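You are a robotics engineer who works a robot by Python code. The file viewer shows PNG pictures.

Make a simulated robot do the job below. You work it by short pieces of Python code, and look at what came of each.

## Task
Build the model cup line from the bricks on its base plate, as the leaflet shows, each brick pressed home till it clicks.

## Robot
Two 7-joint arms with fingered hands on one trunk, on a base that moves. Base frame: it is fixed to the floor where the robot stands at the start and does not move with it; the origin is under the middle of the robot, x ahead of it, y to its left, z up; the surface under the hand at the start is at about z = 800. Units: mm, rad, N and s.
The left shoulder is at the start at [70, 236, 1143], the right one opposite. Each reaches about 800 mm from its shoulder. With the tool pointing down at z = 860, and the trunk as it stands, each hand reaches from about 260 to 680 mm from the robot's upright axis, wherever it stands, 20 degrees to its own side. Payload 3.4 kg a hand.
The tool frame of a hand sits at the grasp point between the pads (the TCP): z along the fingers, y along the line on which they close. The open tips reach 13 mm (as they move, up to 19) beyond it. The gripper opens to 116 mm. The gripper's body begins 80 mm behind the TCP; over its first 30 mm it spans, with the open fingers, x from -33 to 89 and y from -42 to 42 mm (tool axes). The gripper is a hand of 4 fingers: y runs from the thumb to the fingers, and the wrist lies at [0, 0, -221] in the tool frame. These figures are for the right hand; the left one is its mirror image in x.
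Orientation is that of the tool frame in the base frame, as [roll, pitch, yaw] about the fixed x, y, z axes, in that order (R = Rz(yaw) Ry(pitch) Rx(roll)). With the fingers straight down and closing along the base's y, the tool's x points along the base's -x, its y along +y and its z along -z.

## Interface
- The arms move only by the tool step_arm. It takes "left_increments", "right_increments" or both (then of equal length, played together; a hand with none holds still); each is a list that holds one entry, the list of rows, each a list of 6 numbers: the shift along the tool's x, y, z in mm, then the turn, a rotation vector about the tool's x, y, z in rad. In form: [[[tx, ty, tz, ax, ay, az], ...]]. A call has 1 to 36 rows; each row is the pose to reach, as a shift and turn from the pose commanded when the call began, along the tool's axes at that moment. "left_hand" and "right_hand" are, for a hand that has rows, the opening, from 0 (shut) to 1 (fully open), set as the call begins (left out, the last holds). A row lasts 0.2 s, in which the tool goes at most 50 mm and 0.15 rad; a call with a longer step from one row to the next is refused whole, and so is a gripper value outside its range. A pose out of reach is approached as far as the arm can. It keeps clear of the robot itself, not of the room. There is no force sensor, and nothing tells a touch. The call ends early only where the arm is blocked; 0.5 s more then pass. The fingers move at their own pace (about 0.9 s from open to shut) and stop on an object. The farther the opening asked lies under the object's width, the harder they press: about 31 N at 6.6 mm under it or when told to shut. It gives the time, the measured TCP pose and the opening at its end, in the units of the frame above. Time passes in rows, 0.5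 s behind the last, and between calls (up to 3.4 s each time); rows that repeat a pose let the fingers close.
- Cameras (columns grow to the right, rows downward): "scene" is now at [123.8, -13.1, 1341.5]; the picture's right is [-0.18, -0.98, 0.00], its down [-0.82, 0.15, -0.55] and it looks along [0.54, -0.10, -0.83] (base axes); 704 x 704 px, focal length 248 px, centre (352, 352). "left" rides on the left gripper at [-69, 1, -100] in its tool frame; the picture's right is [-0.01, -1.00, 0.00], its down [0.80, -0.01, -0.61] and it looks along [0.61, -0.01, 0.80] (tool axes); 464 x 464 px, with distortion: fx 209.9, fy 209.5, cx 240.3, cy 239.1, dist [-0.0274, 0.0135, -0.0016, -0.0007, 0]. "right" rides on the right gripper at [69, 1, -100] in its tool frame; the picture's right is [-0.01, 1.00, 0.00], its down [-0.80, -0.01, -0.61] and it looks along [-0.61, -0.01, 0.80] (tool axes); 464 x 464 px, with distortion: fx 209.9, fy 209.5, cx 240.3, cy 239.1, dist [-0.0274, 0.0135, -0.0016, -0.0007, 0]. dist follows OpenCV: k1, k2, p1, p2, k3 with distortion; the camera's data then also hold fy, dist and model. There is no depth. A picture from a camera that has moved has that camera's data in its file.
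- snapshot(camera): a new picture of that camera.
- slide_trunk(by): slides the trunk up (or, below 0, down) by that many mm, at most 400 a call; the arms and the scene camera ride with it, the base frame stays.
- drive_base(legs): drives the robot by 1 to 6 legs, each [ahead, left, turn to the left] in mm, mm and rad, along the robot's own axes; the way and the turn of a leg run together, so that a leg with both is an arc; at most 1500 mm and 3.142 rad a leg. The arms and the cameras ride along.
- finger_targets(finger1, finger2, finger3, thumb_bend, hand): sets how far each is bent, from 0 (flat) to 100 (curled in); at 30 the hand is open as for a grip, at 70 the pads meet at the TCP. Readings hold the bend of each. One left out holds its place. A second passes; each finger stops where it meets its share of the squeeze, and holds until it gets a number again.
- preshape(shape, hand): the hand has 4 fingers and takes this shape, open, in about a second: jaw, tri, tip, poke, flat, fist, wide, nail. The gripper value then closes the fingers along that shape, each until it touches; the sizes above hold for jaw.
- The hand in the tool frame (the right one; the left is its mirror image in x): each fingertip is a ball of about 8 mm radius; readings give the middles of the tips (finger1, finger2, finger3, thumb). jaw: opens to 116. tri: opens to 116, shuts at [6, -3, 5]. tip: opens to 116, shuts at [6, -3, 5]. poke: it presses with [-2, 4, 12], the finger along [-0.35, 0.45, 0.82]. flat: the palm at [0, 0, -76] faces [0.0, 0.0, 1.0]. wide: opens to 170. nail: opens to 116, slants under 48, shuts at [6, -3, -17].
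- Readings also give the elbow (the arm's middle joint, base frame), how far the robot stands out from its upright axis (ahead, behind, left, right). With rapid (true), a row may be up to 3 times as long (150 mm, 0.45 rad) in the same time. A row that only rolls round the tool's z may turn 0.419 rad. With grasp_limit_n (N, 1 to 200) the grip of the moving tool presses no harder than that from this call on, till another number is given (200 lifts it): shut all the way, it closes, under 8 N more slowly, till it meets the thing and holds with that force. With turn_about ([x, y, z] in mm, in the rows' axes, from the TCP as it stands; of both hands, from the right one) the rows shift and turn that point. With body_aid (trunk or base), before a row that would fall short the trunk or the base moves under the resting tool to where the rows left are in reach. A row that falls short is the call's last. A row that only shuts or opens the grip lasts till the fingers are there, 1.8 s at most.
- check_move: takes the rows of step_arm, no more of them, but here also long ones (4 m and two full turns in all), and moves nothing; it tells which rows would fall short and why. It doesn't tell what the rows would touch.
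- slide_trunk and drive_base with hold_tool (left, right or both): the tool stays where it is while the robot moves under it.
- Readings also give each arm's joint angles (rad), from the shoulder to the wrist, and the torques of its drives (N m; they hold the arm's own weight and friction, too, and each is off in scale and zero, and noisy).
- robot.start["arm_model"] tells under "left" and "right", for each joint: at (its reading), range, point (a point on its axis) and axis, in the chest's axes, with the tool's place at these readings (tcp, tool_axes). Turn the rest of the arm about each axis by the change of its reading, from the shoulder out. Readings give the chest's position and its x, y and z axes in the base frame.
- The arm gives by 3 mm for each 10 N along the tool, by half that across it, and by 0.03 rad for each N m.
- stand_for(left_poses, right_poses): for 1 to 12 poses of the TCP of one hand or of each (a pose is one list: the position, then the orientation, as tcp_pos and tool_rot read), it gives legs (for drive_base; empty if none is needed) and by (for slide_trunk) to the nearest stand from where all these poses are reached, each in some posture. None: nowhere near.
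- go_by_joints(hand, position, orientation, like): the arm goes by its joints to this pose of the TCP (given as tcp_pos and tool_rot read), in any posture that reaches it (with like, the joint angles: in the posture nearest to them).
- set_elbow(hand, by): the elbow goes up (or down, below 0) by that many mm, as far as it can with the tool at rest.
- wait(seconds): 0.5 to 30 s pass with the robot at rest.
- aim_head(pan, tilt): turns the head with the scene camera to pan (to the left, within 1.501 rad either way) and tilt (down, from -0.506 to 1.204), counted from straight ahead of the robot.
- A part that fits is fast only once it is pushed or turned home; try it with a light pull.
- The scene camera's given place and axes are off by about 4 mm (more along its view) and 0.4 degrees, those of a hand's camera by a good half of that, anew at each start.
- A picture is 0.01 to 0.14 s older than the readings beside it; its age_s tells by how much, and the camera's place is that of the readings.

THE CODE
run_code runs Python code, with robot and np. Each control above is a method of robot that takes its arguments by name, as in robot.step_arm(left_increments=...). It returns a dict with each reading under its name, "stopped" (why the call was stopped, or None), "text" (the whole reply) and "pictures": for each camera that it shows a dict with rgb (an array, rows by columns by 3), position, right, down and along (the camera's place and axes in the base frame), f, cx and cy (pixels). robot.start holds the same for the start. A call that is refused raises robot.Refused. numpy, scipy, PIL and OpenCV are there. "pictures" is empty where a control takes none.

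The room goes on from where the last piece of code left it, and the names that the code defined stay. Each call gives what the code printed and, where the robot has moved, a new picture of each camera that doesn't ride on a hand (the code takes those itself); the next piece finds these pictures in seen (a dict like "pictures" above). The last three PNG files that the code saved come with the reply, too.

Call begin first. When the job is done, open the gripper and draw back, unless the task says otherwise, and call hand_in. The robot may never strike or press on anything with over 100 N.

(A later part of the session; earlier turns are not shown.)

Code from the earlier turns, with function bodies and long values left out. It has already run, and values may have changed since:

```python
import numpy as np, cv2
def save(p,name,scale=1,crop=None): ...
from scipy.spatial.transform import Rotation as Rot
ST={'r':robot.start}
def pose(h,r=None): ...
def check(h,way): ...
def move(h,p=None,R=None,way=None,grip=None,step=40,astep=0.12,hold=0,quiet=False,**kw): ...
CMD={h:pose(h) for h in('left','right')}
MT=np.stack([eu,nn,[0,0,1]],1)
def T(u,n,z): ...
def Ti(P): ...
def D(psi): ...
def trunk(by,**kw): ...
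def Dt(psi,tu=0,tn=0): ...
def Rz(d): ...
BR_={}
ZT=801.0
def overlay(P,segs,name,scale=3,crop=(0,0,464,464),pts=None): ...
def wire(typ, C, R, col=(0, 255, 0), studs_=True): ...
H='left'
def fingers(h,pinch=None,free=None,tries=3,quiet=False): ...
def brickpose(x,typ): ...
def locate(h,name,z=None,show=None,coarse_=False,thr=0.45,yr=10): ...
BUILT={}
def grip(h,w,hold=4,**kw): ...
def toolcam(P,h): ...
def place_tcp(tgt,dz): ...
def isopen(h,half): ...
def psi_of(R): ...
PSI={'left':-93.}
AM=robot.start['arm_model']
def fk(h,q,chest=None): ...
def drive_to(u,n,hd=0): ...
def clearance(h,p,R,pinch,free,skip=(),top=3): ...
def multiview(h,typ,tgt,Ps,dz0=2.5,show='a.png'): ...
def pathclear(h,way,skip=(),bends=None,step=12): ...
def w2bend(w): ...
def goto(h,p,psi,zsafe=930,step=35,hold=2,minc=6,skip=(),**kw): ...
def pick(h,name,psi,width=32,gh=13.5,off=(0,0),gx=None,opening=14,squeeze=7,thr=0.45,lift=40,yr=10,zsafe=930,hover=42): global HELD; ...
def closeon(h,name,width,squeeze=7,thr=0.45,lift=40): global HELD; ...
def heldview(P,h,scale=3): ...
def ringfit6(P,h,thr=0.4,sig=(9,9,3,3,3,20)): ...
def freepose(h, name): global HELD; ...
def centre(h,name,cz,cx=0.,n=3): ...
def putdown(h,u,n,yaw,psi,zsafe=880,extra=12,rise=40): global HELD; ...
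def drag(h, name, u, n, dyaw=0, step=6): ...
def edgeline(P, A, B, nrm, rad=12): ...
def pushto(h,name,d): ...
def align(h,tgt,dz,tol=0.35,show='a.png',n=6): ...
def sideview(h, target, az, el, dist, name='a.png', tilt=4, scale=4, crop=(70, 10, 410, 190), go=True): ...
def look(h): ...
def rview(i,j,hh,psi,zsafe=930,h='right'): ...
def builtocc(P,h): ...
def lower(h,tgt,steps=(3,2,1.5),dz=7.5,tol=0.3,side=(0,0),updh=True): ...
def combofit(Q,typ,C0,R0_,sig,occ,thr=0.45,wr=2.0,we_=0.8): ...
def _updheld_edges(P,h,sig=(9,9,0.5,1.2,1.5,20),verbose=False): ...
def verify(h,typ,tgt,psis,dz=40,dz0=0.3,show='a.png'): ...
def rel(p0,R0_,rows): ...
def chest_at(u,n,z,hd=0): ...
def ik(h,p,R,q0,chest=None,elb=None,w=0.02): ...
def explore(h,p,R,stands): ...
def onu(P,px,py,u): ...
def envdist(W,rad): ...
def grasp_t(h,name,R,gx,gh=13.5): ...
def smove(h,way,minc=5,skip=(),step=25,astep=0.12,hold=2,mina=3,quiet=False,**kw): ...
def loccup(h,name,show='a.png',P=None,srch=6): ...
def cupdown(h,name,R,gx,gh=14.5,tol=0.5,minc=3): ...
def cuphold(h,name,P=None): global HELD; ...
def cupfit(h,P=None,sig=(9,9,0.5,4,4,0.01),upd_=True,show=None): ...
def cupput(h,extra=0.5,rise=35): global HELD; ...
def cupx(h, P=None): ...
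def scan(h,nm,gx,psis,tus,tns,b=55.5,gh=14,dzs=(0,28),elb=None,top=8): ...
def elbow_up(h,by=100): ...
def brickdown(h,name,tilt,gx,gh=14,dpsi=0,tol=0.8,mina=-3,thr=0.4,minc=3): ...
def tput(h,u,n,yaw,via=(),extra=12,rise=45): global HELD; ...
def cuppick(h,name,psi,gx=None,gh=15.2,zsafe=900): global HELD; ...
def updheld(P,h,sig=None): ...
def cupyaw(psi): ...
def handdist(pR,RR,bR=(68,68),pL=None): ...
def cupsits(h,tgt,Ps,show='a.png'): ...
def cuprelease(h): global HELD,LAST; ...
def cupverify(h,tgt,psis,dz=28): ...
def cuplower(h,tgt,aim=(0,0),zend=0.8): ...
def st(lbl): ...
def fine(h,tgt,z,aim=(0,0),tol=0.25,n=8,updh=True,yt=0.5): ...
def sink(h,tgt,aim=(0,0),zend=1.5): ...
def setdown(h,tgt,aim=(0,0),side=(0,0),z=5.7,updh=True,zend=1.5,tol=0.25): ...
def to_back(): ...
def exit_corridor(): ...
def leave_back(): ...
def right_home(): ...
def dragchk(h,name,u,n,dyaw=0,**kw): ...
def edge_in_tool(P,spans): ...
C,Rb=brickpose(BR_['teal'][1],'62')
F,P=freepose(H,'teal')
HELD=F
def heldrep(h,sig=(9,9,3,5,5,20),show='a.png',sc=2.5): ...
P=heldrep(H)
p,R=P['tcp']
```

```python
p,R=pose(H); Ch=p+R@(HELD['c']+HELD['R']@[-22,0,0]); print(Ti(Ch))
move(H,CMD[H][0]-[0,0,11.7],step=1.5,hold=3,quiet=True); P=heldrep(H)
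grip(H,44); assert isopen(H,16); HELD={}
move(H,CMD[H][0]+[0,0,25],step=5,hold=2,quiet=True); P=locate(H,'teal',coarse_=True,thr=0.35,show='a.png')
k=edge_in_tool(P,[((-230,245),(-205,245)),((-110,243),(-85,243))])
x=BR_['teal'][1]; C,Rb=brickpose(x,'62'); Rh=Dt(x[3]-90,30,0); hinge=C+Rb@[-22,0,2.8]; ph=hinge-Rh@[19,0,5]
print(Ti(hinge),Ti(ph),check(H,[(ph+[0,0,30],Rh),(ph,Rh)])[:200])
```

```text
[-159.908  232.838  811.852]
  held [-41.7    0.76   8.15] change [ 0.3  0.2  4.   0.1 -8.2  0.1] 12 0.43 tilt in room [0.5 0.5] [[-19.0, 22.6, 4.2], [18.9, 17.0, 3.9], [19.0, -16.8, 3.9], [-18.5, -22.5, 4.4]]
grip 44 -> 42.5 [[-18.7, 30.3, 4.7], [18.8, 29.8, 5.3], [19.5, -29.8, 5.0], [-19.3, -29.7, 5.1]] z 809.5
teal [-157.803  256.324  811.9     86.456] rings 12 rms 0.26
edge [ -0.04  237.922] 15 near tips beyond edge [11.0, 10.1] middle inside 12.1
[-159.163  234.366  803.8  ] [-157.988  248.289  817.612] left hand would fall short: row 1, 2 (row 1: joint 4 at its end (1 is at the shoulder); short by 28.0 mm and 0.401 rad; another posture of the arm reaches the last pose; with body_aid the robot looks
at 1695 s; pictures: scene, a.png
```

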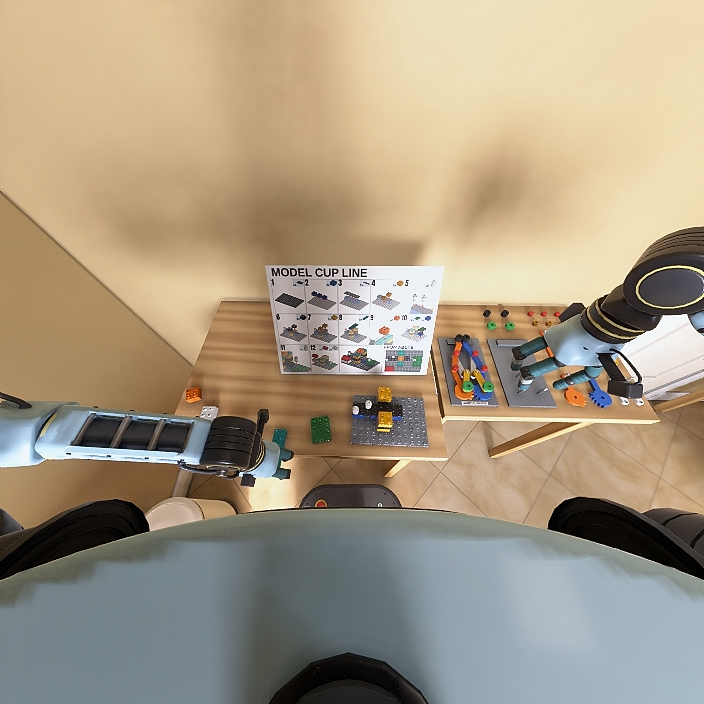

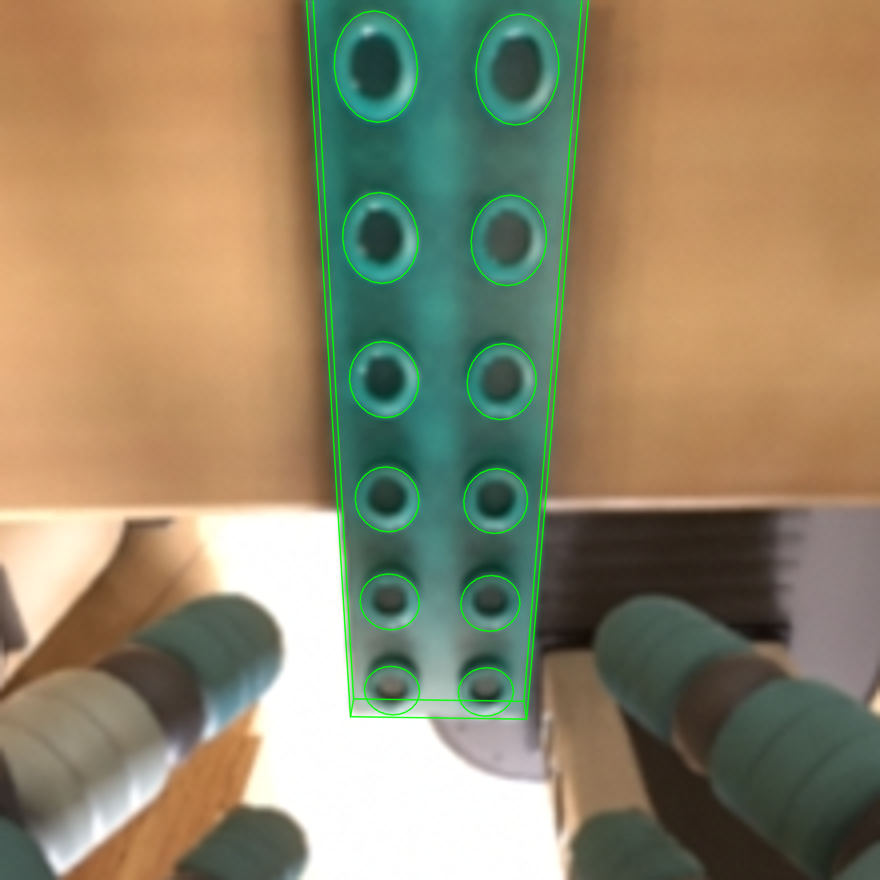

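```python
trunk(85)
def hingeto(h,name,off,dz,lean=30,hz=2.8,n=3,ax=0):
    # bring the far pair to the plate point 'off' (plate coords), dz above it; ax: tool psi relative to the plate's yaw
    for it in range(n):
        F,P=freepose(h,name); pt,Rt=P['tcp']; X=F['c']+F['R']@[off[0],off[1],hz+dz]; d=X-[19,0,5]
        Rb=Rt@F['R']; a=MT.T@Rb; yb=np.degrees(np.arctan2(a[1,0],a[0,0])); b=MT.T@Rt; yt=np.degrees(np.arctan2(b[1,1],b[0,1])); dy=(yb-yt+45)%90-45
        dd=Ti(Rt@d); print('    hinge off (u,n,z)',dd.round(1),'yaw',round(dy,1))
        if np.abs(dd[:2]).max()<0.7 and abs(dd[2])<0.45 and abs(dy)<0.6: break
        p,R=CMD[h]; R2=Rz(0.8*dy)@R; q=np.array([19,0,5.])
        move(h,p+R@q+T(*(dd*[.8,.8,.95]))-R2@q,R2,step=5,hold=3,quiet=True)
    return F,P
print(check(H,[(ph+[0,0,30],Rh),(ph,Rh)])[:200],clearance(H,ph,Rh,55,55,('teal',)))
smove(H,[(ph+[0,0,60],Dt(x[3]-90,15,0)),(ph+[0,0,25],Rh)],hold=3,skip=('teal',))
locate(H,'teal',coarse_=True,thr=0.35); F,P=hingeto(H,'teal',(-22,0),12)
C,Rb=brickpose(BR_['teal'][1],'62'); overlay(P,wire('62',C,Rb),'a.png',2.5,(0,0,464,350));
```

```text
chest [-1.9, -22.4, 1337.4] None
left hand would fall short: row 1, 2 (row 1: joint 5 at its end (1 is at the shoulder); short by 44.0 mm and 0.297 rad; another posture of the arm reaches the last pose; with body_aid the robot looks  [(43.8, 'green'), (46.4, 'red'), (136.6, 'white')]
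left hand would fall short: row 2 (row 2: joint 3, 5 at its end (1 is at the shoulder); short by 33.0 mm and 0.244 rad; another posture of the arm reaches the last pose; with body_aid the robot looks for a place from which the rows are in reach)
left fingertips at the last pose, as now bent (base frame): [[317.0, 83.0, 850.0], [287.0, 96.0, 831.0], [263.0, 41.0, 829.0], [294.0, 28.0, 848.0]]
Traceback (most recent call last):
  File "code185", line 13, in <module>
    smove(H,[(ph+[0,0,60],Dt(x[3]-90,15,0)),(ph+[0,0,25],Rh)],hold=3,skip=('teal',))
    ~~~~~^^^^^^^^^^^^^^^^^^^^^^^^^^^^^^^^^^^^^^^^^^^^^^^^^^^^^^^^^^^^^^^^^^^^^^^^^^^
  File "code118", line 3, in smove
    if not t.startswith('every'): print(t); raise Exception('not in reach')
                                            ^^^^^^^^^^^^^^^^^^^^^^^^^^^^^^^
Exception: not in reach
at 1696 s; pictures: scene
```

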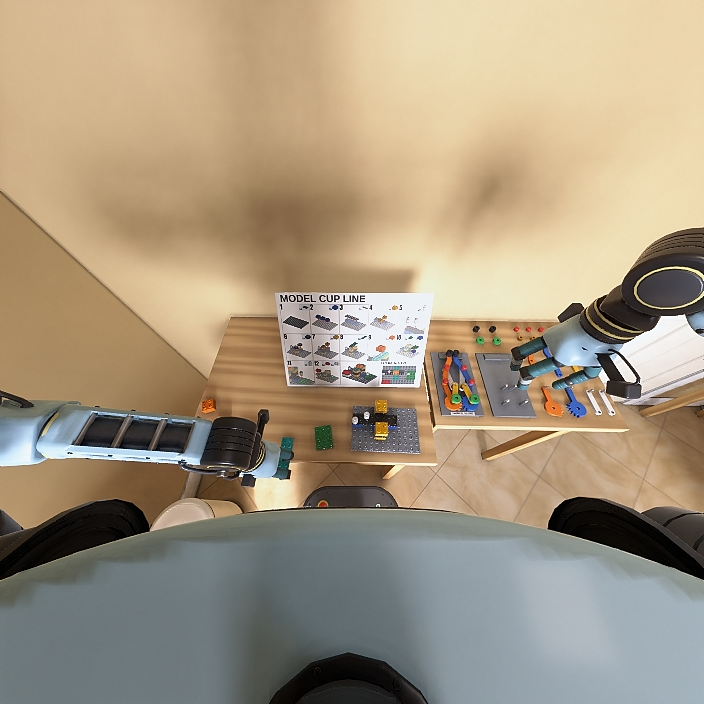

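```python
q0=np.array(ST['r']['left_joint angles']); print(q0,Ti(ST['r']['left_elbow']))
Rend=Dt(x[3]-90,-18,0); pend=hinge+T(0,30,21)-Rend@[19,0,5]
for st_ in ((22,5,1337),(22,5,1280),(22,5,1400),(90,5,1337),(-40,20,1337)):
    ch=chest_at(*st_); o=[]
    for e in ((-200,-50,-50),(-200,100,-150),(-50,200,-250),(-200,0,100)):
        elb=T(st_[0]-236+e[0],st_[1]+70+e[1],st_[2]+e[2]); q,err=ik('left',ph,Rh,q0,ch,elb,0.01); q2,err2=ik('left',pend,Rend,q,ch)
        o.append((round(err,1),round(err2,1),q.round(1).tolist()))
    print(st_); [print('   ',a) for a in o]
```

```text
[ 1.063  1.072 -2.019  2.461 -2.456  1.269 -0.033] [-441.021  201.089 1252.1  ]
(22, 5, 1337)
    (30.9, 0.2, [1.2, 0.4, -2.6, 2.1, -2.9, 1.3, 0.8])
    (30.9, 0.2, [1.2, 0.4, -2.6, 2.1, -2.9, 1.3, 0.8])
    (30.9, 0.2, [1.2, 0.4, -2.6, 2.1, -2.9, 1.3, 0.8])
    (30.9, 0.2, [1.2, 0.4, -2.6, 2.1, -2.9, 1.3, 0.8])
(22, 5, 1280)
    (25.2, 0.2, [1.3, 0.5, -2.6, 2.3, -2.9, 1.4, 0.8])
    (25.2, 0.2, [1.3, 0.5, -2.6, 2.3, -2.9, 1.4, 0.8])
    (25.2, 0.2, [1.3, 0.5, -2.6, 2.3, -2.9, 1.4, 0.8])
    (25.2, 0.2, [1.3, 0.5, -2.6, 2.3, -2.9, 1.4, 0.8])
(22, 5, 1400)
    (35.5, 0.2, [1.0, 0.3, -2.6, 1.8, -2.9, 1.2, 0.8])
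    (35.5, 0.2, [1.0, 0.3, -2.6, 1.8, -2.9, 1.2, 0.8])
    (35.5, 0.2, [1.0, 0.3, -2.6, 1.8, -2.9, 1.2, 0.8])
    (35.5, 0.2, [1.0, 0.3, -2.6, 1.8, -2.9, 1.2, 0.8])
(90, 5, 1337)
    (43.5, 0.2, [1.3, 0.7, -2.6, 2.1, -2.9, 1.2, 0.5])
    (43.5, 0.2, [1.3, 0.7, -2.6, 2.1, -2.9, 1.2, 0.5])
    (43.5, 0.2, [1.3, 0.7, -2.6, 2.1, -2.9, 1.2, 0.5])
    (43.5, 0.2, [1.3, 0.7, -2.6, 2.1, -2.9, 1.2, 0.5])
(-40, 20, 1337)
    (15.7, 0.2, [1.1, 0.2, -2.6, 2.0, -2.9, 1.4, 0.9])
    (15.7, 0.2, [1.1, 0.2, -2.6, 2.0, -2.9, 1.4, 0.9])
    (15.7, 0.2, [1.1, 0.2, -2.6, 2.0, -2.9, 1.4, 0.9])
    (15.7, 0.2, [1.1, 0.2, -2.6, 2.0, -2.9, 1.4, 0.9])
at 1696 s; pictures: none, as the robot has not moved
```

```python
rng=np.random.default_rng(0); lo,hi=np.array(AM['left']['range']).T
def families(h,p,R,ch,n=25):
    lo,hi=np.array(AM[h]['range']).T; out=[]
    for t in range(n):
        q,err=ik(h,p,R,rng.uniform(lo,hi),ch,elb=np.zeros(3),w=1e-6)
        if err<0.5: out.append((q.round(1).tolist(),Ti(fk(h,q,ch)[0][3]).round().tolist()))
    return sorted(out,key=lambda a:a[0][4])
for a in families('left',ph,Rh,chest_at(22,5,1337)): print(a)
for st_ in ((-100,40,1300,0),(-100,40,1340,0),(-60,10,1300,0),(22,-20,1300,0),(22,5,1300,25),(22,5,1300,-20)):
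    ch=chest_at(*st_); o=[]
    for ln in (20,25,30):
        R_=Dt(x[3]-90,ln,0); q,err=ik('left',hinge-R_@[19,0,5],R_,q0,ch,elb=np.zeros(3),w=1e-6); o.append((ln,round(err,1),q.round(1).tolist()))
    print(st_,o)
```

```text
([-0.7, 0.6, -0.6, 2.1, -0.4, -0.9, 2.6], [-359.0, -51.0, 1139.0])
([-0.2, 0.9, -1.1, 2.1, -0.4, -1.1, 3.0], [-411.0, 38.0, 1148.0])
([2.5, 2.5, 2.5, 2.1, -0.4, -0.9, 2.6], [-359.0, -52.0, 1139.0])
([2.9, 2.3, 2.1, 2.1, -0.4, -1.1, 3.0], [-411.0, 38.0, 1148.0])
([0.3, 1.0, -1.7, 2.1, -0.3, -1.2, -3.0], [-421.0, 128.0, 1164.0])
([0.5, 0.9, -1.9, 2.1, -0.3, -1.2, -2.9], [-418.0, 147.0, 1168.0])
([-1.0, -0.2, -0.1, 2.1, -0.2, -0.6, 1.4], [-148.0, -127.0, 1160.0])
([2.5, 2.5, 2.5, 2.1, 2.7, 0.9, -0.6], [-360.0, -51.0, 1139.0])
([2.9, 2.2, 2.0, 2.1, 2.7, 1.1, -0.1], [-413.0, 45.0, 1149.0])
([2.5, 2.5, 2.5, 2.1, 2.7, 0.9, -0.6], [-358.0, -53.0, 1138.0])
([0.5, 0.9, -1.9, 2.1, 2.8, 1.2, 0.2], [-418.0, 147.0, 1168.0])
([-0.9, -0.0, -0.2, 2.1, 2.9, 0.7, -1.4], [-205.0, -129.0, 1150.0])
(-100, 40, 1300, 0) [(20, 0.0, [1.0, 0.3, -2.2, 2.1, -2.9, 1.5, 0.6]), (25, 0.0, [1.1, 0.2, -2.4, 2.1, -2.9, 1.5, 0.8]), (30, 0.0, [1.1, 0.1, -2.5, 2.1, -2.9, 1.6, 0.9])]
(-100, 40, 1340, 0) [(20, 0.0, [1.0, 0.2, -2.3, 2.0, -2.9, 1.4, 0.7]), (25, 0.0, [1.0, 0.1, -2.5, 1.9, -2.9, 1.4, 0.8]), (30, 1.0, [1.0, -0.0, -2.6, 1.9, -2.9, 1.5, 1.0])]
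(-60, 10, 1300, 0) [(20, 0.0, [1.1, 0.5, -2.3, 2.2, -2.9, 1.3, 0.6]), (25, 0.0, [1.2, 0.3, -2.5, 2.2, -2.9, 1.4, 0.8]), (30, 3.8, [1.2, 0.1, -2.6, 2.1, -2.9, 1.5, 0.9])]
(22, -20, 1300, 0) [(20, 5.9, [1.4, 0.6, -2.6, 2.2, -2.9, 1.1, 0.6]), (25, 15.4, [1.4, 0.5, -2.6, 2.2, -2.9, 1.2, 0.6]), (30, 23.7, [1.3, 0.5, -2.6, 2.2, -2.9, 1.3, 0.7])]
(22, 5, 1300, 25) [(20, 0.0, [1.0, 0.5, -2.1, 2.0, -2.8, 1.1, -0.1]), (25, 0.7, [1.4, 0.2, -2.6, 2.1, -2.9, 1.0, 0.5]), (30, 10.1, [1.4, 0.1, -2.6, 2.1, -2.9, 1.1, 0.5])]
(22, 5, 1300, -20) [(20, 32.6, [1.2, 0.8, -2.6, 2.3, -2.9, 1.4, 0.8]), (25, 37.2, [1.1, 0.6, -2.6, 2.3, -2.9, 1.5, 1.0]), (30, 38.9, [1.1, 0.5, -2.6, 2.3, -2.9, 1.7, 1.1])]
at 1696 s; pictures: none, as the robot has not moved
```

```python
qr=np.array(ST['r']['right_joint angles']); print(qr,Ti(CMD['right'][0]))
for st_ in ((22,5,1337),(22,5,1250),(-60,20,1280)):
    ch=chest_at(*st_); o=[]; q=qr
    for ln,up in ((0,(0,0,60)),(30,(0,0,0)),(0,(0,30,21)),(-20,(0,30,21))):
        R_=Dt(x[3]-90,ln,0); q,err=ik('right',hinge+T(*up)-R_@[19,0,5],R_,q,ch); o.append((ln,round(err,1),q.round(1).tolist()))
    print(st_); [print('  ',a) for a in o]
```

```text
[ 1.831  1.639 -1.716  2.372  1.641 -1.665 -0.836] [ 350.818  329.799 1144.3  ]
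(22, 5, 1337)
   (0, 0.1, [1.0, -0.4, -1.9, 1.1, 1.1, -1.3, 0.2])
   (30, 0.3, [0.4, -0.4, -1.9, 1.0, 0.0, -1.4, 0.3])
   (0, 0.7, [0.6, -0.4, -1.5, 0.9, 0.6, -1.3, -0.1])
   (-20, 11.4, [0.7, -0.4, -1.6, 0.7, 1.1, -1.3, -0.4])
(22, 5, 1250)
   (0, 0.1, [1.2, -0.3, -1.8, 1.4, 1.2, -1.4, 0.3])
   (30, 0.1, [0.7, -0.4, -1.9, 1.4, 0.3, -1.7, 0.4])
   (0, 0.0, [0.8, -0.3, -1.5, 1.2, 0.8, -1.6, 0.0])
   (-20, 1.4, [0.9, -0.4, -1.5, 0.9, 1.2, -1.5, -0.2])
(-60, 20, 1280)
   (0, 0.1, [1.1, -0.0, -1.8, 1.7, 1.0, -1.5, 0.4])
   (30, 0.1, [1.0, -0.3, -2.2, 1.7, 0.5, -1.6, 0.8])
   (0, 0.1, [1.0, -0.0, -1.8, 1.6, 1.0, -1.4, 0.2])
   (-20, 0.0, [0.9, -0.1, -1.7, 1.3, 1.3, -1.4, -0.1])
at 1696 s; pictures: none, as the robot has not moved
```

```python
smove(H,[(T(-200,300,960),D(20)),(T(-330,330,1050),D(90))],step=35,hold=0,quiet=True)
drive_to(-90,40); trunk(1280-ST['r']['chest position'][2]); print(Ti(CMD['right'][0]),Ti(CMD['left'][0]))
G='right'; x=BR_['teal'][1]; ps=x[3]-90
smove(G,[(T(250,380,1020),D(30)),(T(150,380,970),D(60)),(T(-60,330,950),D(40)),(T(-158,255,880),D(ps))],step=35,hold=3,grip=44/116)
P=locate(G,'teal',coarse_=True,thr=0.35,show='a.png'); save(P,'b.png',2)
```

```text
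robot u,n [-91.  39.] heading 0.0 None
   chest [-90.5  39.9   0.1]
chest [67.5, 71.4, 1279.2] None
[ 239.975  363.058 1087.1  ] [-439.424  364.017  992.   ]
right at [-157.7  254.6  879.7] hand path (56.6, 'teal') arm path (205.5, 'leaflet') arm now (207.5, 'leaflet') elbow [ 125.  353. 1153.]
teal [-157.055  256.15   811.9     86.632] rings 12 rms 0.35
at 1710 s; pictures: scene, a.png, b.png
```

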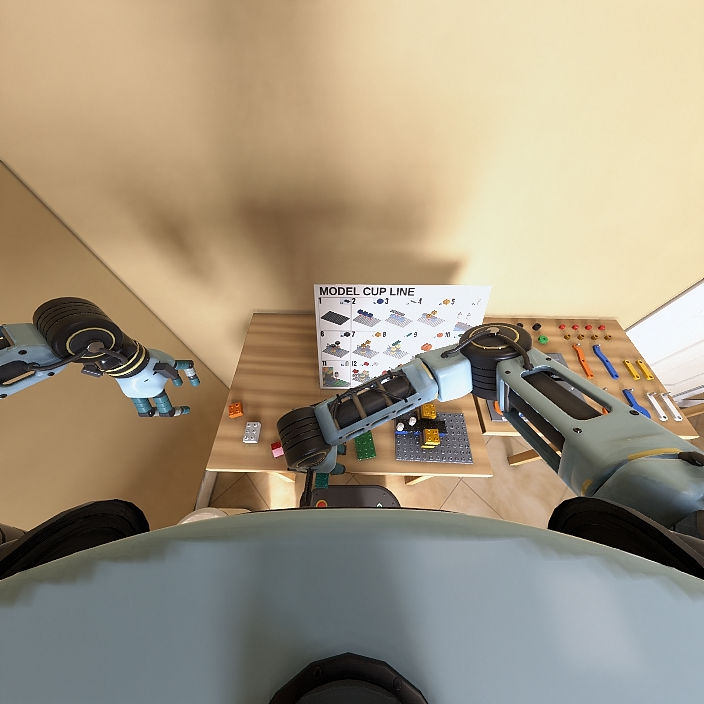

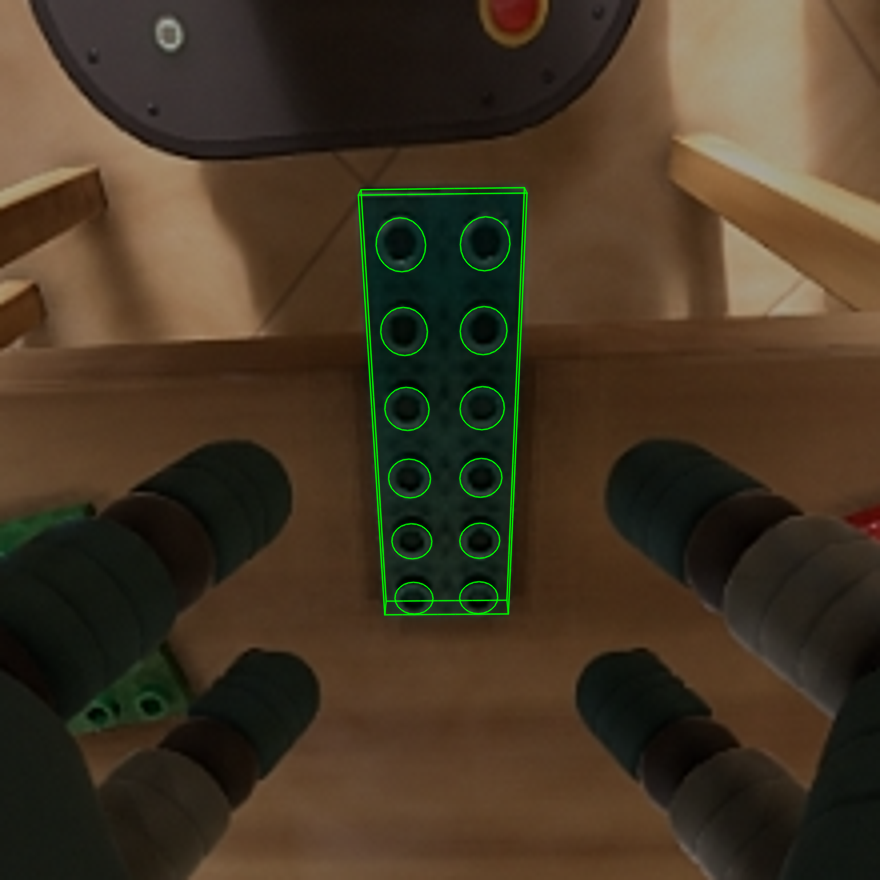

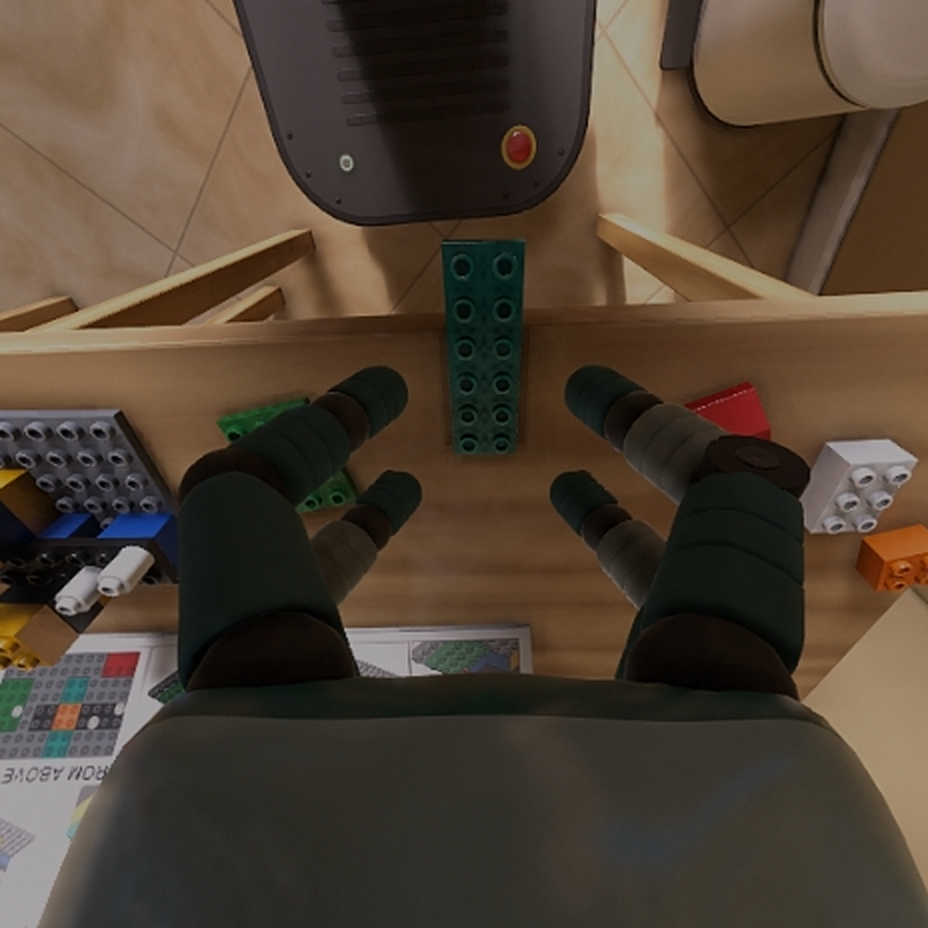

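```python
x=BR_['teal'][1]; C,Rb=brickpose(x,'62'); Rh=Dt(x[3]-90,30,0); hinge=C+Rb@[-22.5,0,2.8]; ph=hinge-Rh@[19,0,5]
smove(G,[(ph+[0,0,45],Dt(x[3]-90,15,0)),(ph+[0,0,20],Rh)],hold=3,skip=('teal',))
F,P=hingeto(G,'teal',(-22.5,0),10)
C,Rb=brickpose(BR_['teal'][1],'62'); overlay(toolcam(P,G),wire('62',F['c'],F['R']),'a.png',5,(140,130,340,330)); print(Ti(P['tcp'][0]+P['tcp'][1]@F['c']))
```

```text
right at [-157.1  248.4  836.4] hand path (51.8, 'green') arm path (208.6, 'leaflet') arm now (218.3, 'leaflet') elbow [  68.  318. 1123.]
teal [-157.711  255.476  811.9     86.609] rings 12 rms 0.09
   in tool [11.396 -0.045 34.488] yaw -179.3 (12, 0.2158256352270734) cmd z 837.6 read 836.4
    hinge off (u,n,z) [-0.8 -1.2 -9. ] yaw -0.6
teal [-158.012  257.452  811.9     86.491] rings 12 rms 0.37
   in tool [ 5.705 -0.112 27.104] yaw -179.9 (12, 0.23683950652422683) cmd z 829.1 read 828.3
    hinge off (u,n,z) [-0.3  0.   0.2] yaw -0.1
[-157.974  256.235  801.985]
at 1713 s; pictures: scene, a.png
```

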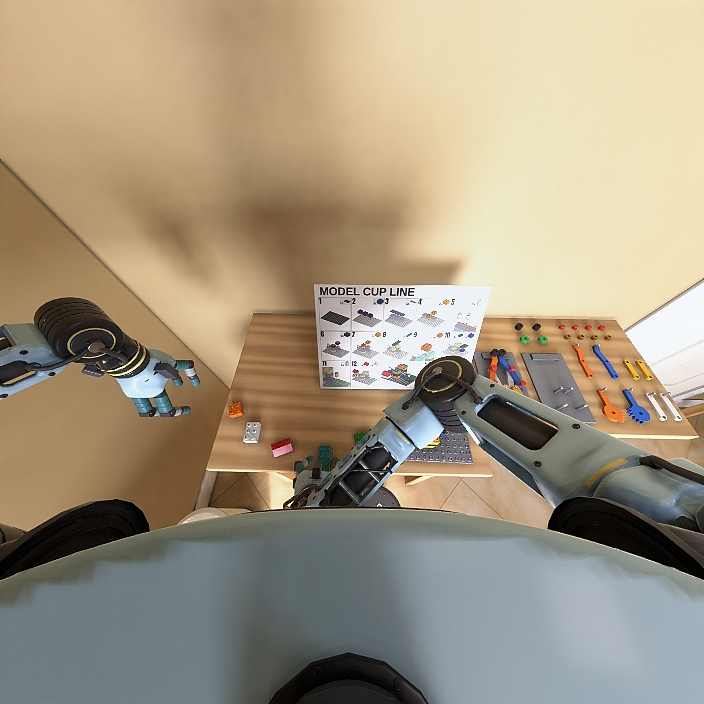

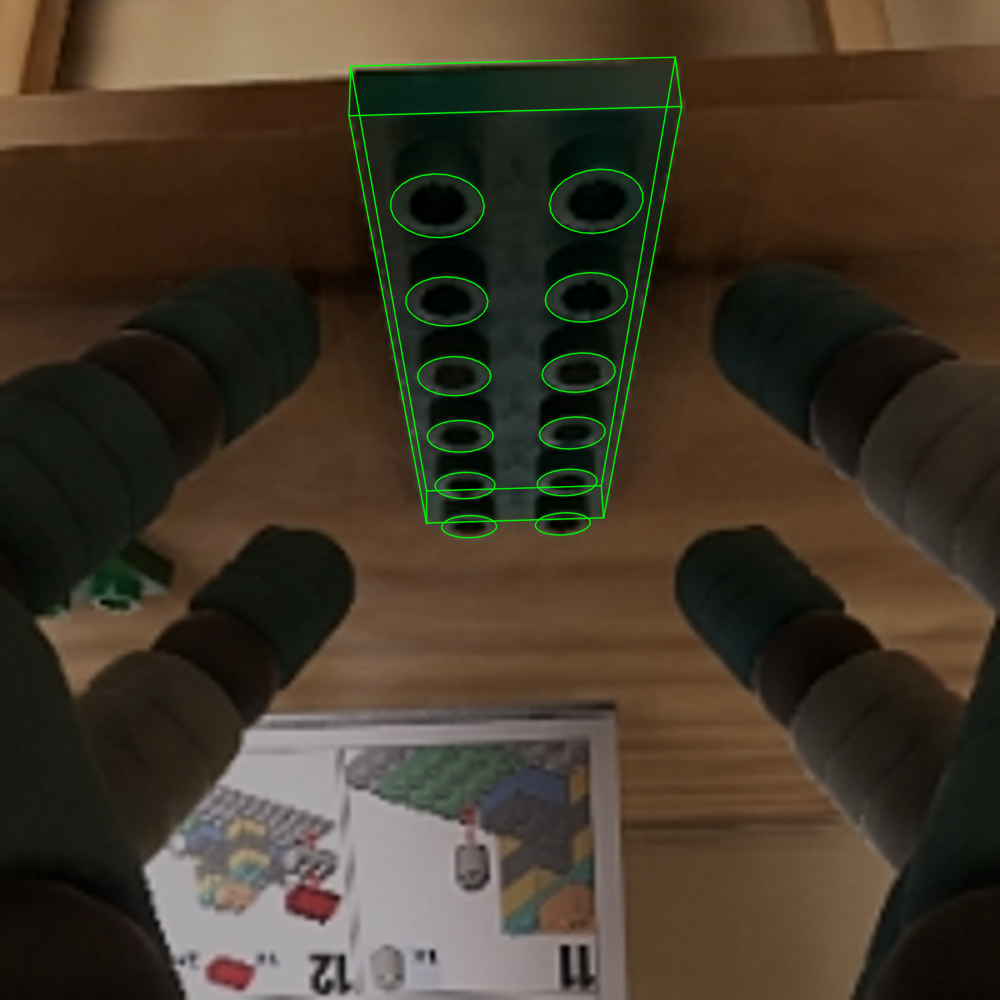

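```python
F,P=hingeto(G,'teal',(-22.5,0),3,n=2); F,P=hingeto(G,'teal',(-22.5,0),0,n=4)
grip(G,35,hold=3); F,P=freepose(G,'teal'); grip(G,26,hold=4)
HELD=F; HELD['width']=32; heldrep(G)
def hingepred(h,off,lowlen):
    # predict the plate's pitch about the hinge from the height of the hinge, low end on the table
    p,R=pose(h); q=np.array([19,0,5.]); hz=(p+R@q)[2]-ZT; L=np.hypot(lowlen,3); th=np.degrees(np.arcsin(hz/L)-np.arctan2(3,lowlen))
    Rb=R@HELD['R']; now=np.degrees(np.arccos(Rb[2,2]))*np.sign((Ti(Rb[:,2]))[1]); dR=Rot.from_rotvec(R.T@MT[:,0]*np.radians(-(th-now))).as_matrix()
    HELD['c']=q+dR@(HELD['c']-q); HELD['R']=dR@HELD['R']; return th
for k in range(3):
    move(G,CMD[G][0]+T(0,(4,12,16)[k],7),step=2.5,hold=2,quiet=True); print(round(hingepred(G,22.5,70.5),1)); P=heldrep(G)
print('hinge in plate',HELD['R'].T@(np.array([19,0,5.])-HELD['c']))
```

```text
teal [-158.013  257.451  811.9     86.491] rings 12 rms 0.38
   in tool [ 5.713 -0.081 27.1  ] yaw -179.9 (12, 0.219413855544536) cmd z 829.1 read 828.3
    hinge off (u,n,z) [-0.3  0.1 -6.8] yaw -0.1
teal [-159.105  255.061  811.9     86.536] rings 12 rms 0.08
   in tool [ 2.856 -0.449 20.835] yaw -180.0 (12, 0.2103545340870221) cmd z 822.7 read 820.5
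    hinge off (u,n,z) [ 0.3 -0.6  0.1] yaw -0.0
teal [-159.101  255.06   811.9     86.535] rings 12 rms 0.08
   in tool [ 2.898 -0.438 20.774] yaw -180.0 (12, 0.18745660199972566) cmd z 822.7 read 820.5
    hinge off (u,n,z) [ 0.2 -0.7 -2.8] yaw -0.0
teal [-158.302  255.266  811.9     86.489] rings 12 rms 0.12
   in tool [ 1.485 -0.344 18.803] yaw -179.9 (12, 0.22067672413970793) cmd z 820.0 read 818.3
    hinge off (u,n,z) [ 0.2 -0.4 -0.4] yaw -0.1
grip 35 -> 35.2 [[18.9, 26.0, 5.3], [-19.4, 24.9, 4.9], [-19.4, -26.1, 5.2], [19.6, -25.9, 4.3]] z 818.5
teal [-158.856  254.114  811.9     88.463] rings 12 rms 0.13
   in tool [ 2.184  0.251 18.66 ] yaw 177.9 (12, 0.19247366155070234) cmd z 820.0 read 818.5
grip 26 -> 25.7 [[19.3, 22.3, 3.7], [-19.7, 17.6, 4.3], [-19.2, -18.2, 4.4], [18.9, -21.6, 5.0]] z 818.2
  held [ 2.99  0.55 18.33] change [-0.8  0.3 -0.1  1.8 -0.9 -1. ] 6 0.78 tilt in room [ 1.7 -1. ] [[19.3, 22.3, 3.7], [-19.7, 17.6, 4.3], [-19.2, -18.2, 4.4], [18.9, -21.6, 5.0]]
6.5
  held [ 5.08  0.39 21.29] change [ 0.5 -0.  -0.6 -2.1 -0.1  0.6] 6 0.56 tilt in room [-0.4  7.5] [[19.6, 21.6, 5.1], [-19.2, 19.3, 4.2], [-19.2, -18.2, 4.4], [18.9, -21.6, 5.0]]
12.4
  held [ 6.4   0.17 21.38] change [-0.6 -0.2  0.9  1.9 -0.8 -0.6] 4 0.55 tilt in room [ 1.4 11.5] [[19.6, 21.6, 5.1], [-18.4, 15.9, 3.6], [-18.9, -16.1, 3.4], [18.9, -21.6, 5.0]]
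18.5
  held [ 8.2  -0.04 23.48] change [ 0.7 -0.1 -0.3  0.1 -0.8 -0.3] 5 0.27 tilt in room [ 1.5 17.3] [[19.6, 21.6, 5.1], [-18.4, 15.9, 3.6], [-19.1, -15.8, 4.1], [18.9, -21.6, 5.0]]
hinge in plate [-20.932  -0.066   4.463]
at 1726 s; pictures: scene, a.png
```

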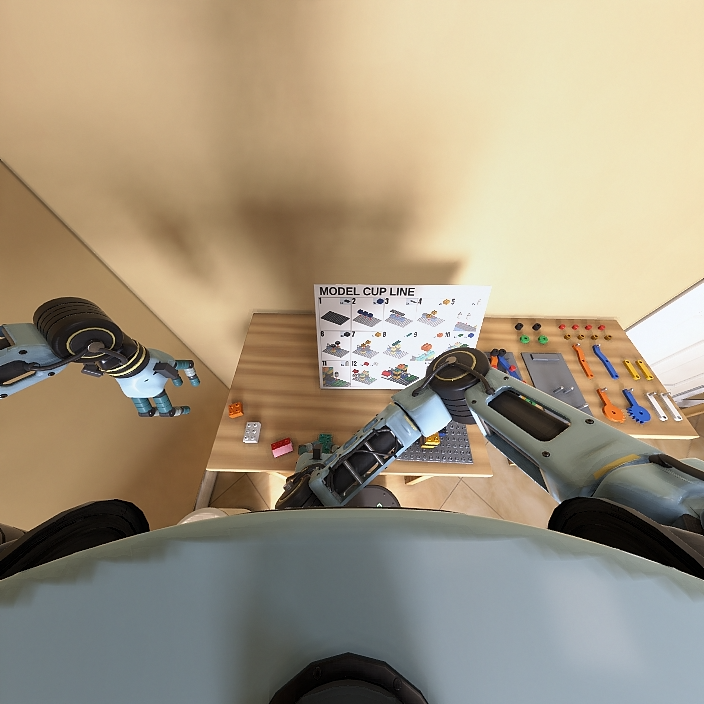

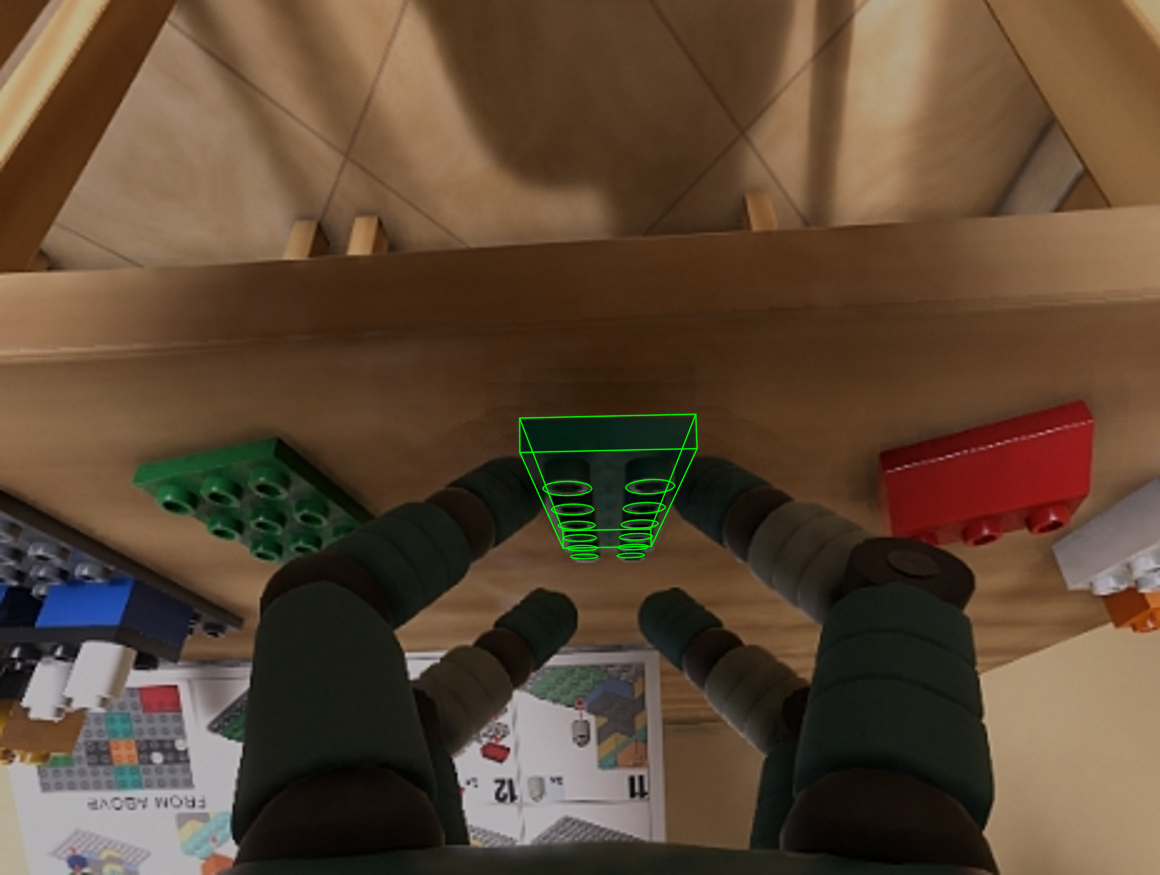

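```python
r=fingers(G,free=52); heldrep(G,show=None)
def pitchto(h,lean,ps,n=3,lowlen=70.5):
    q=np.array([19,0,5.]); p,R=CMD[h]; X=p+R@q; l0=np.degrees(np.arctan2(Ti(R[:,2])[1],-R[2,2]))
    for k in range(1,n+1):
        l=l0+(lean-l0)*k/n; Rold=CMD[h][1]; R2=Rot.from_rotvec(np.radians(l-l0)*(-R[:,1]*np.sign(Ti(-R[:,1])[0]))).as_matrix()@R
        way=[]
        for t in np.linspace(0,1,5)[1:]:
            Rk=Rold@Rot.from_rotvec(Rot.from_matrix(Rold.T@R2).as_rotvec()*t).as_matrix(); way.append((X-Rk@q,Rk))
        assert check(h,way).startswith('every')
        move(h,way=way,step=5,astep=0.07,hold=2,quiet=True); dR=R2.T@Rold
        HELD['c']=q+dR@(HELD['c']-q); HELD['R']=dR@HELD['R']; P=heldrep(h)
        print('    lean',round(l,1),'pairs in plate',[(HELD['R'].T@(np.array([s,0,5.])-HELD['c'])).round(1).tolist() for s in(19,-19)])
pitchto(G,-8,None,n=3)
```

```text
bend [60. 52. 52. 61.] tips [[19.6, 21.6, 5.1], [-18.8, 34.3, 5.2], [-19.1, -34.4, 5.2], [18.9, -21.6, 5.0]]
  held [ 7.81  0.15 23.73] change [ 0.5  0.2  0.1  0.7 -0.5  0.5] 6 0.39 tilt in room [ 2.1 17. ] [[19.6, 21.6, 5.1], [-18.8, 34.3, 5.2], [-19.1, -34.4, 5.2], [18.9, -21.6, 5.0]]
  held [ 3.87  0.27 19.64] change [-0.6  0.1  1.   0.1 -0.7  0.2] 12 0.19 tilt in room [ 2.5 16.1] [[19.6, 21.6, 5.1], [-18.8, 34.3, 5.2], [-19.1, -34.4, 5.2], [18.9, -21.6, 5.0]]
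    lean 17.3 pairs in plate [[-20.7, -0.1, 3.7], [10.9, -0.4, 24.9]]
  held [ 0.61  0.32 15.84] change [0.3 0.  0.3 0.  0.4 0. ] 12 0.15 tilt in room [ 2.6 16.4] [[19.6, 21.6, 5.1], [-18.8, 34.3, 5.2], [-19.1, -34.4, 5.2], [18.9, -21.6, 5.0]]
    lean 4.7 pairs in plate [[-21.1, -0.1, 3.3], [14.3, -0.5, 17.3]]
  held [-2.27  0.19 11.94] change [ 1.  -0.1 -0.2 -0.1  0.2 -0.2] 12 0.24 tilt in room [ 2.4 16.5] [[19.6, 21.6, 5.1], [-18.8, 34.3, 5.2], [-19.1, -34.4, 5.2], [18.9, -21.6, 5.0]]
    lean -8.0 pairs in plate [[-22.1, -0.1, 3.5], [15.4, -0.3, 9.5]]
at 1731 s; pictures: scene, a.png
```

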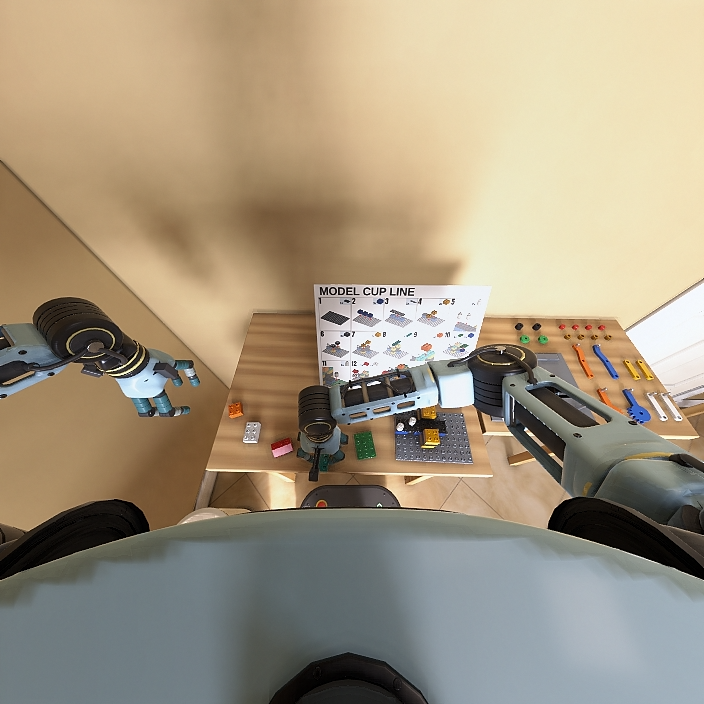

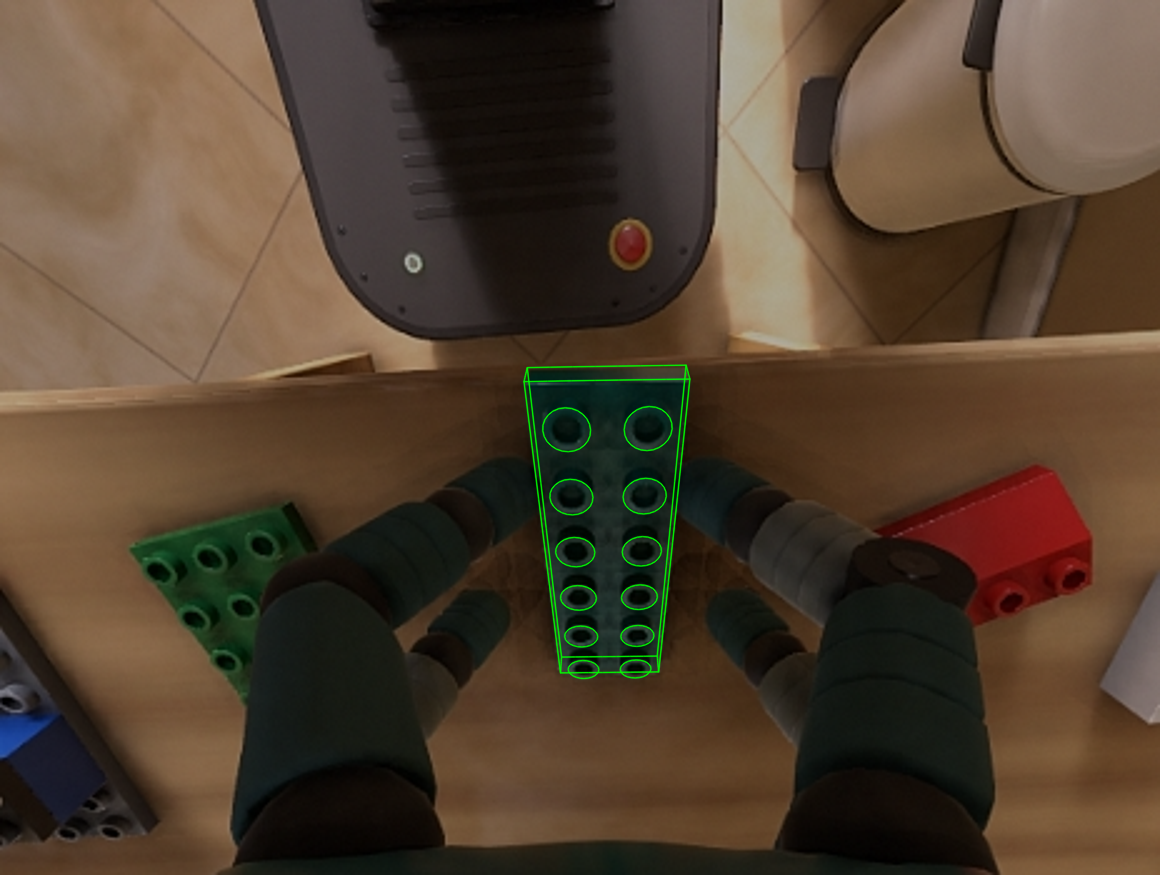

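```python
pitchto(G,-17.3,None,n=1)
grip(G,22.5,hold=6); P=heldrep(G); print([(HELD['R'].T@(np.array([s,0,5.])-HELD['c'])).round(1).tolist() for s in(19,-19)])
```

```text
held [-3.61  0.18  8.35] change [ 0.5 -0.   0.  -0.1 -0.5  0.1] 12 0.24 tilt in room [ 2.6 16.1] [[19.6, 21.6, 5.1], [-18.8, 34.3, 5.2], [-19.1, -34.4, 5.2], [18.9, -21.6, 5.0]]
    lean -17.3 pairs in plate [[-22.6, -0.1, 3.7], [15.4, -0.3, 3.1]]
grip 22.5 -> 29.1 [[19.1, 22.2, 4.3], [-19.3, 21.3, 2.6], [-19.2, -19.5, 3.1], [19.3, -18.4, 4.2]] z 825.2
  held [-3.89  0.73  7.26] change [ 0.3  0.5  1.1 -0.7 -1.1 -1.6] 12 0.24 tilt in room [ 1.9 15.1] [[19.1, 22.2, 4.3], [-19.3, 21.3, 2.6], [-19.2, -19.5, 3.1], [19.3, -18.4, 4.2]]
[[-22.8, -1.3, 3.0], [15.2, -0.4, 1.7]]
at 1733 s; pictures: scene, a.png
```

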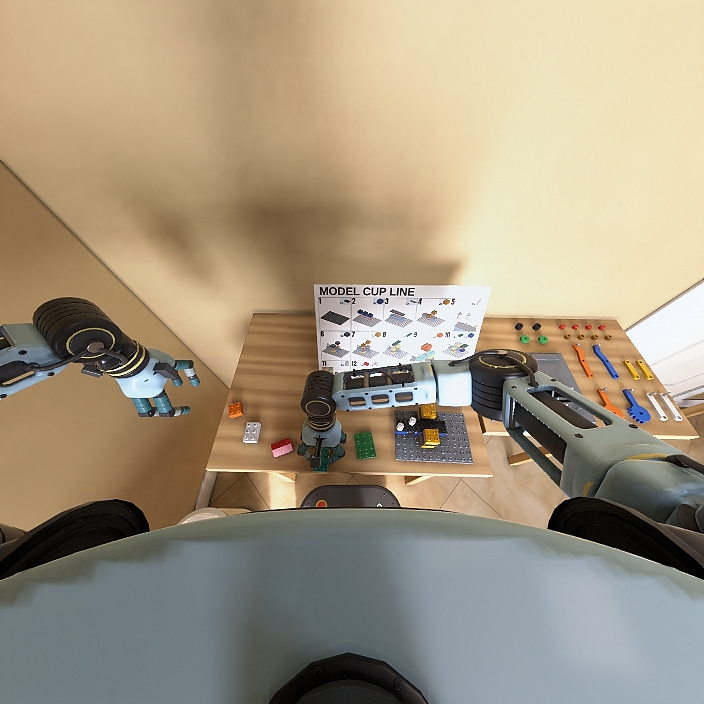

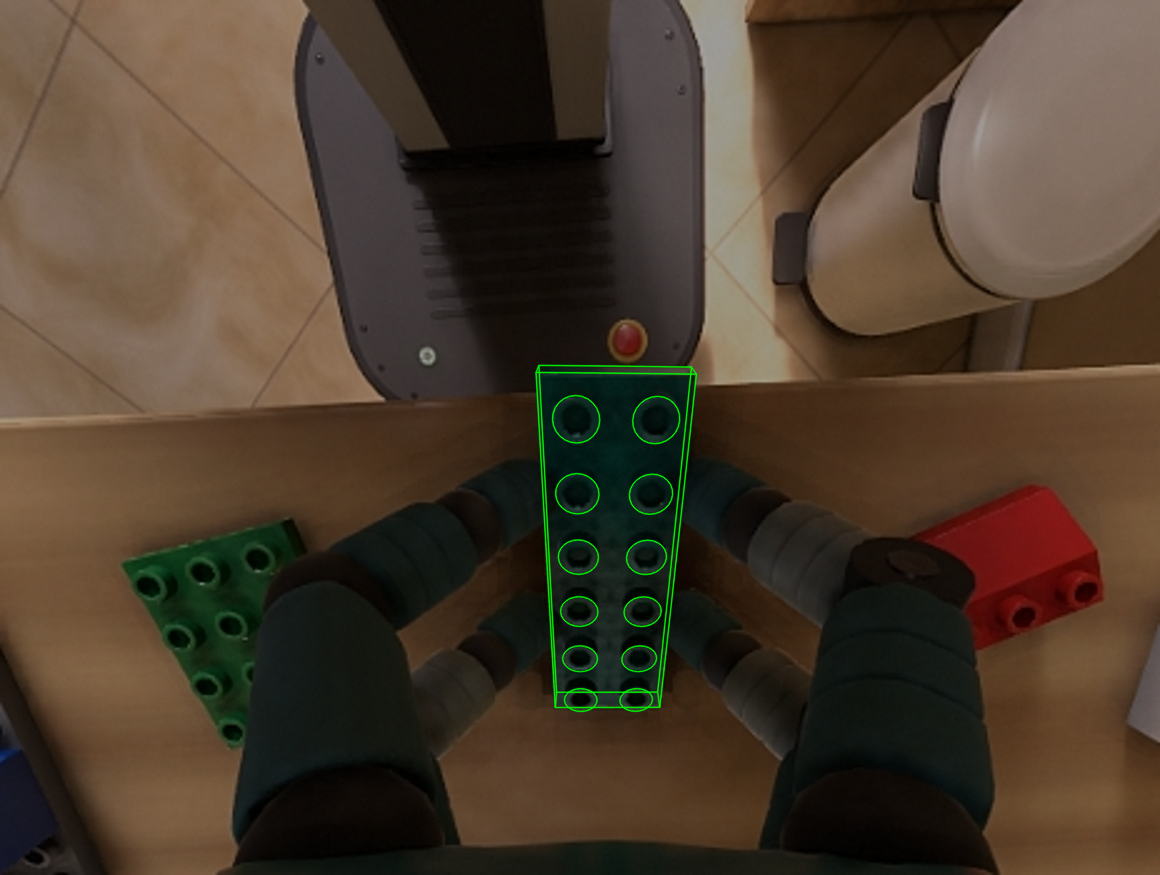

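```python
move(G,CMD[G][0]+[0,0,12],step=3,hold=2,quiet=True); heldrep(G)
ps=psi_of(CMD[G][1]); move(G,CMD[G][0]+T(0,25,25),D(-3.5),step=8,astep=0.06,hold=2,quiet=True); PSI[G]=-3.5; P=heldrep(G)
HELD['hand']=G
tgt=(5,5,57.6,90); pl,Rl=place_tcp(tgt,0); print(Ti(pl),psi_of(Rl),clearance(G,pl+[0,0,3],Rl,58,58,('teal',)))
print(check(G,[(T(-140,320,920),D(-3.5)),(pl+[0,0,45],Rl),(pl,Rl)])[:200])
```

```text
held [-3.95  0.69  7.34] change [ 0.1 -0.  -0.1 -0.2 -0.  -0. ] 12 0.22 tilt in room [ 1.7 15.1] [[19.1, 22.2, 4.3], [-19.3, 21.3, 2.6], [-19.2, -19.5, 3.1], [19.3, -18.4, 4.2]]
  held [-3.96  0.68  7.41] change [ 0.  -0.  -0.1  0.1  0.1  0. ] 12 0.18 tilt in room [-1.4 -1.6] [[19.1, 22.2, 4.3], [-19.3, 21.3, 2.6], [-19.2, -19.5, 3.1], [19.3, -18.4, 4.2]]
[107.709 339.815 872.409] -1.963208918193768 [(0.3, 'y3'), (1.3, 'y4'), (7.3, 'c2')]
every row is in reach
right fingertips at the last pose, as now bent (base frame): [[274.0, -188.0, 867.0], [309.0, -203.0, 868.0], [294.0, -241.0, 868.0], [259.0, -226.0, 867.0]]
at 1737 s; pictures: scene, a.png
```

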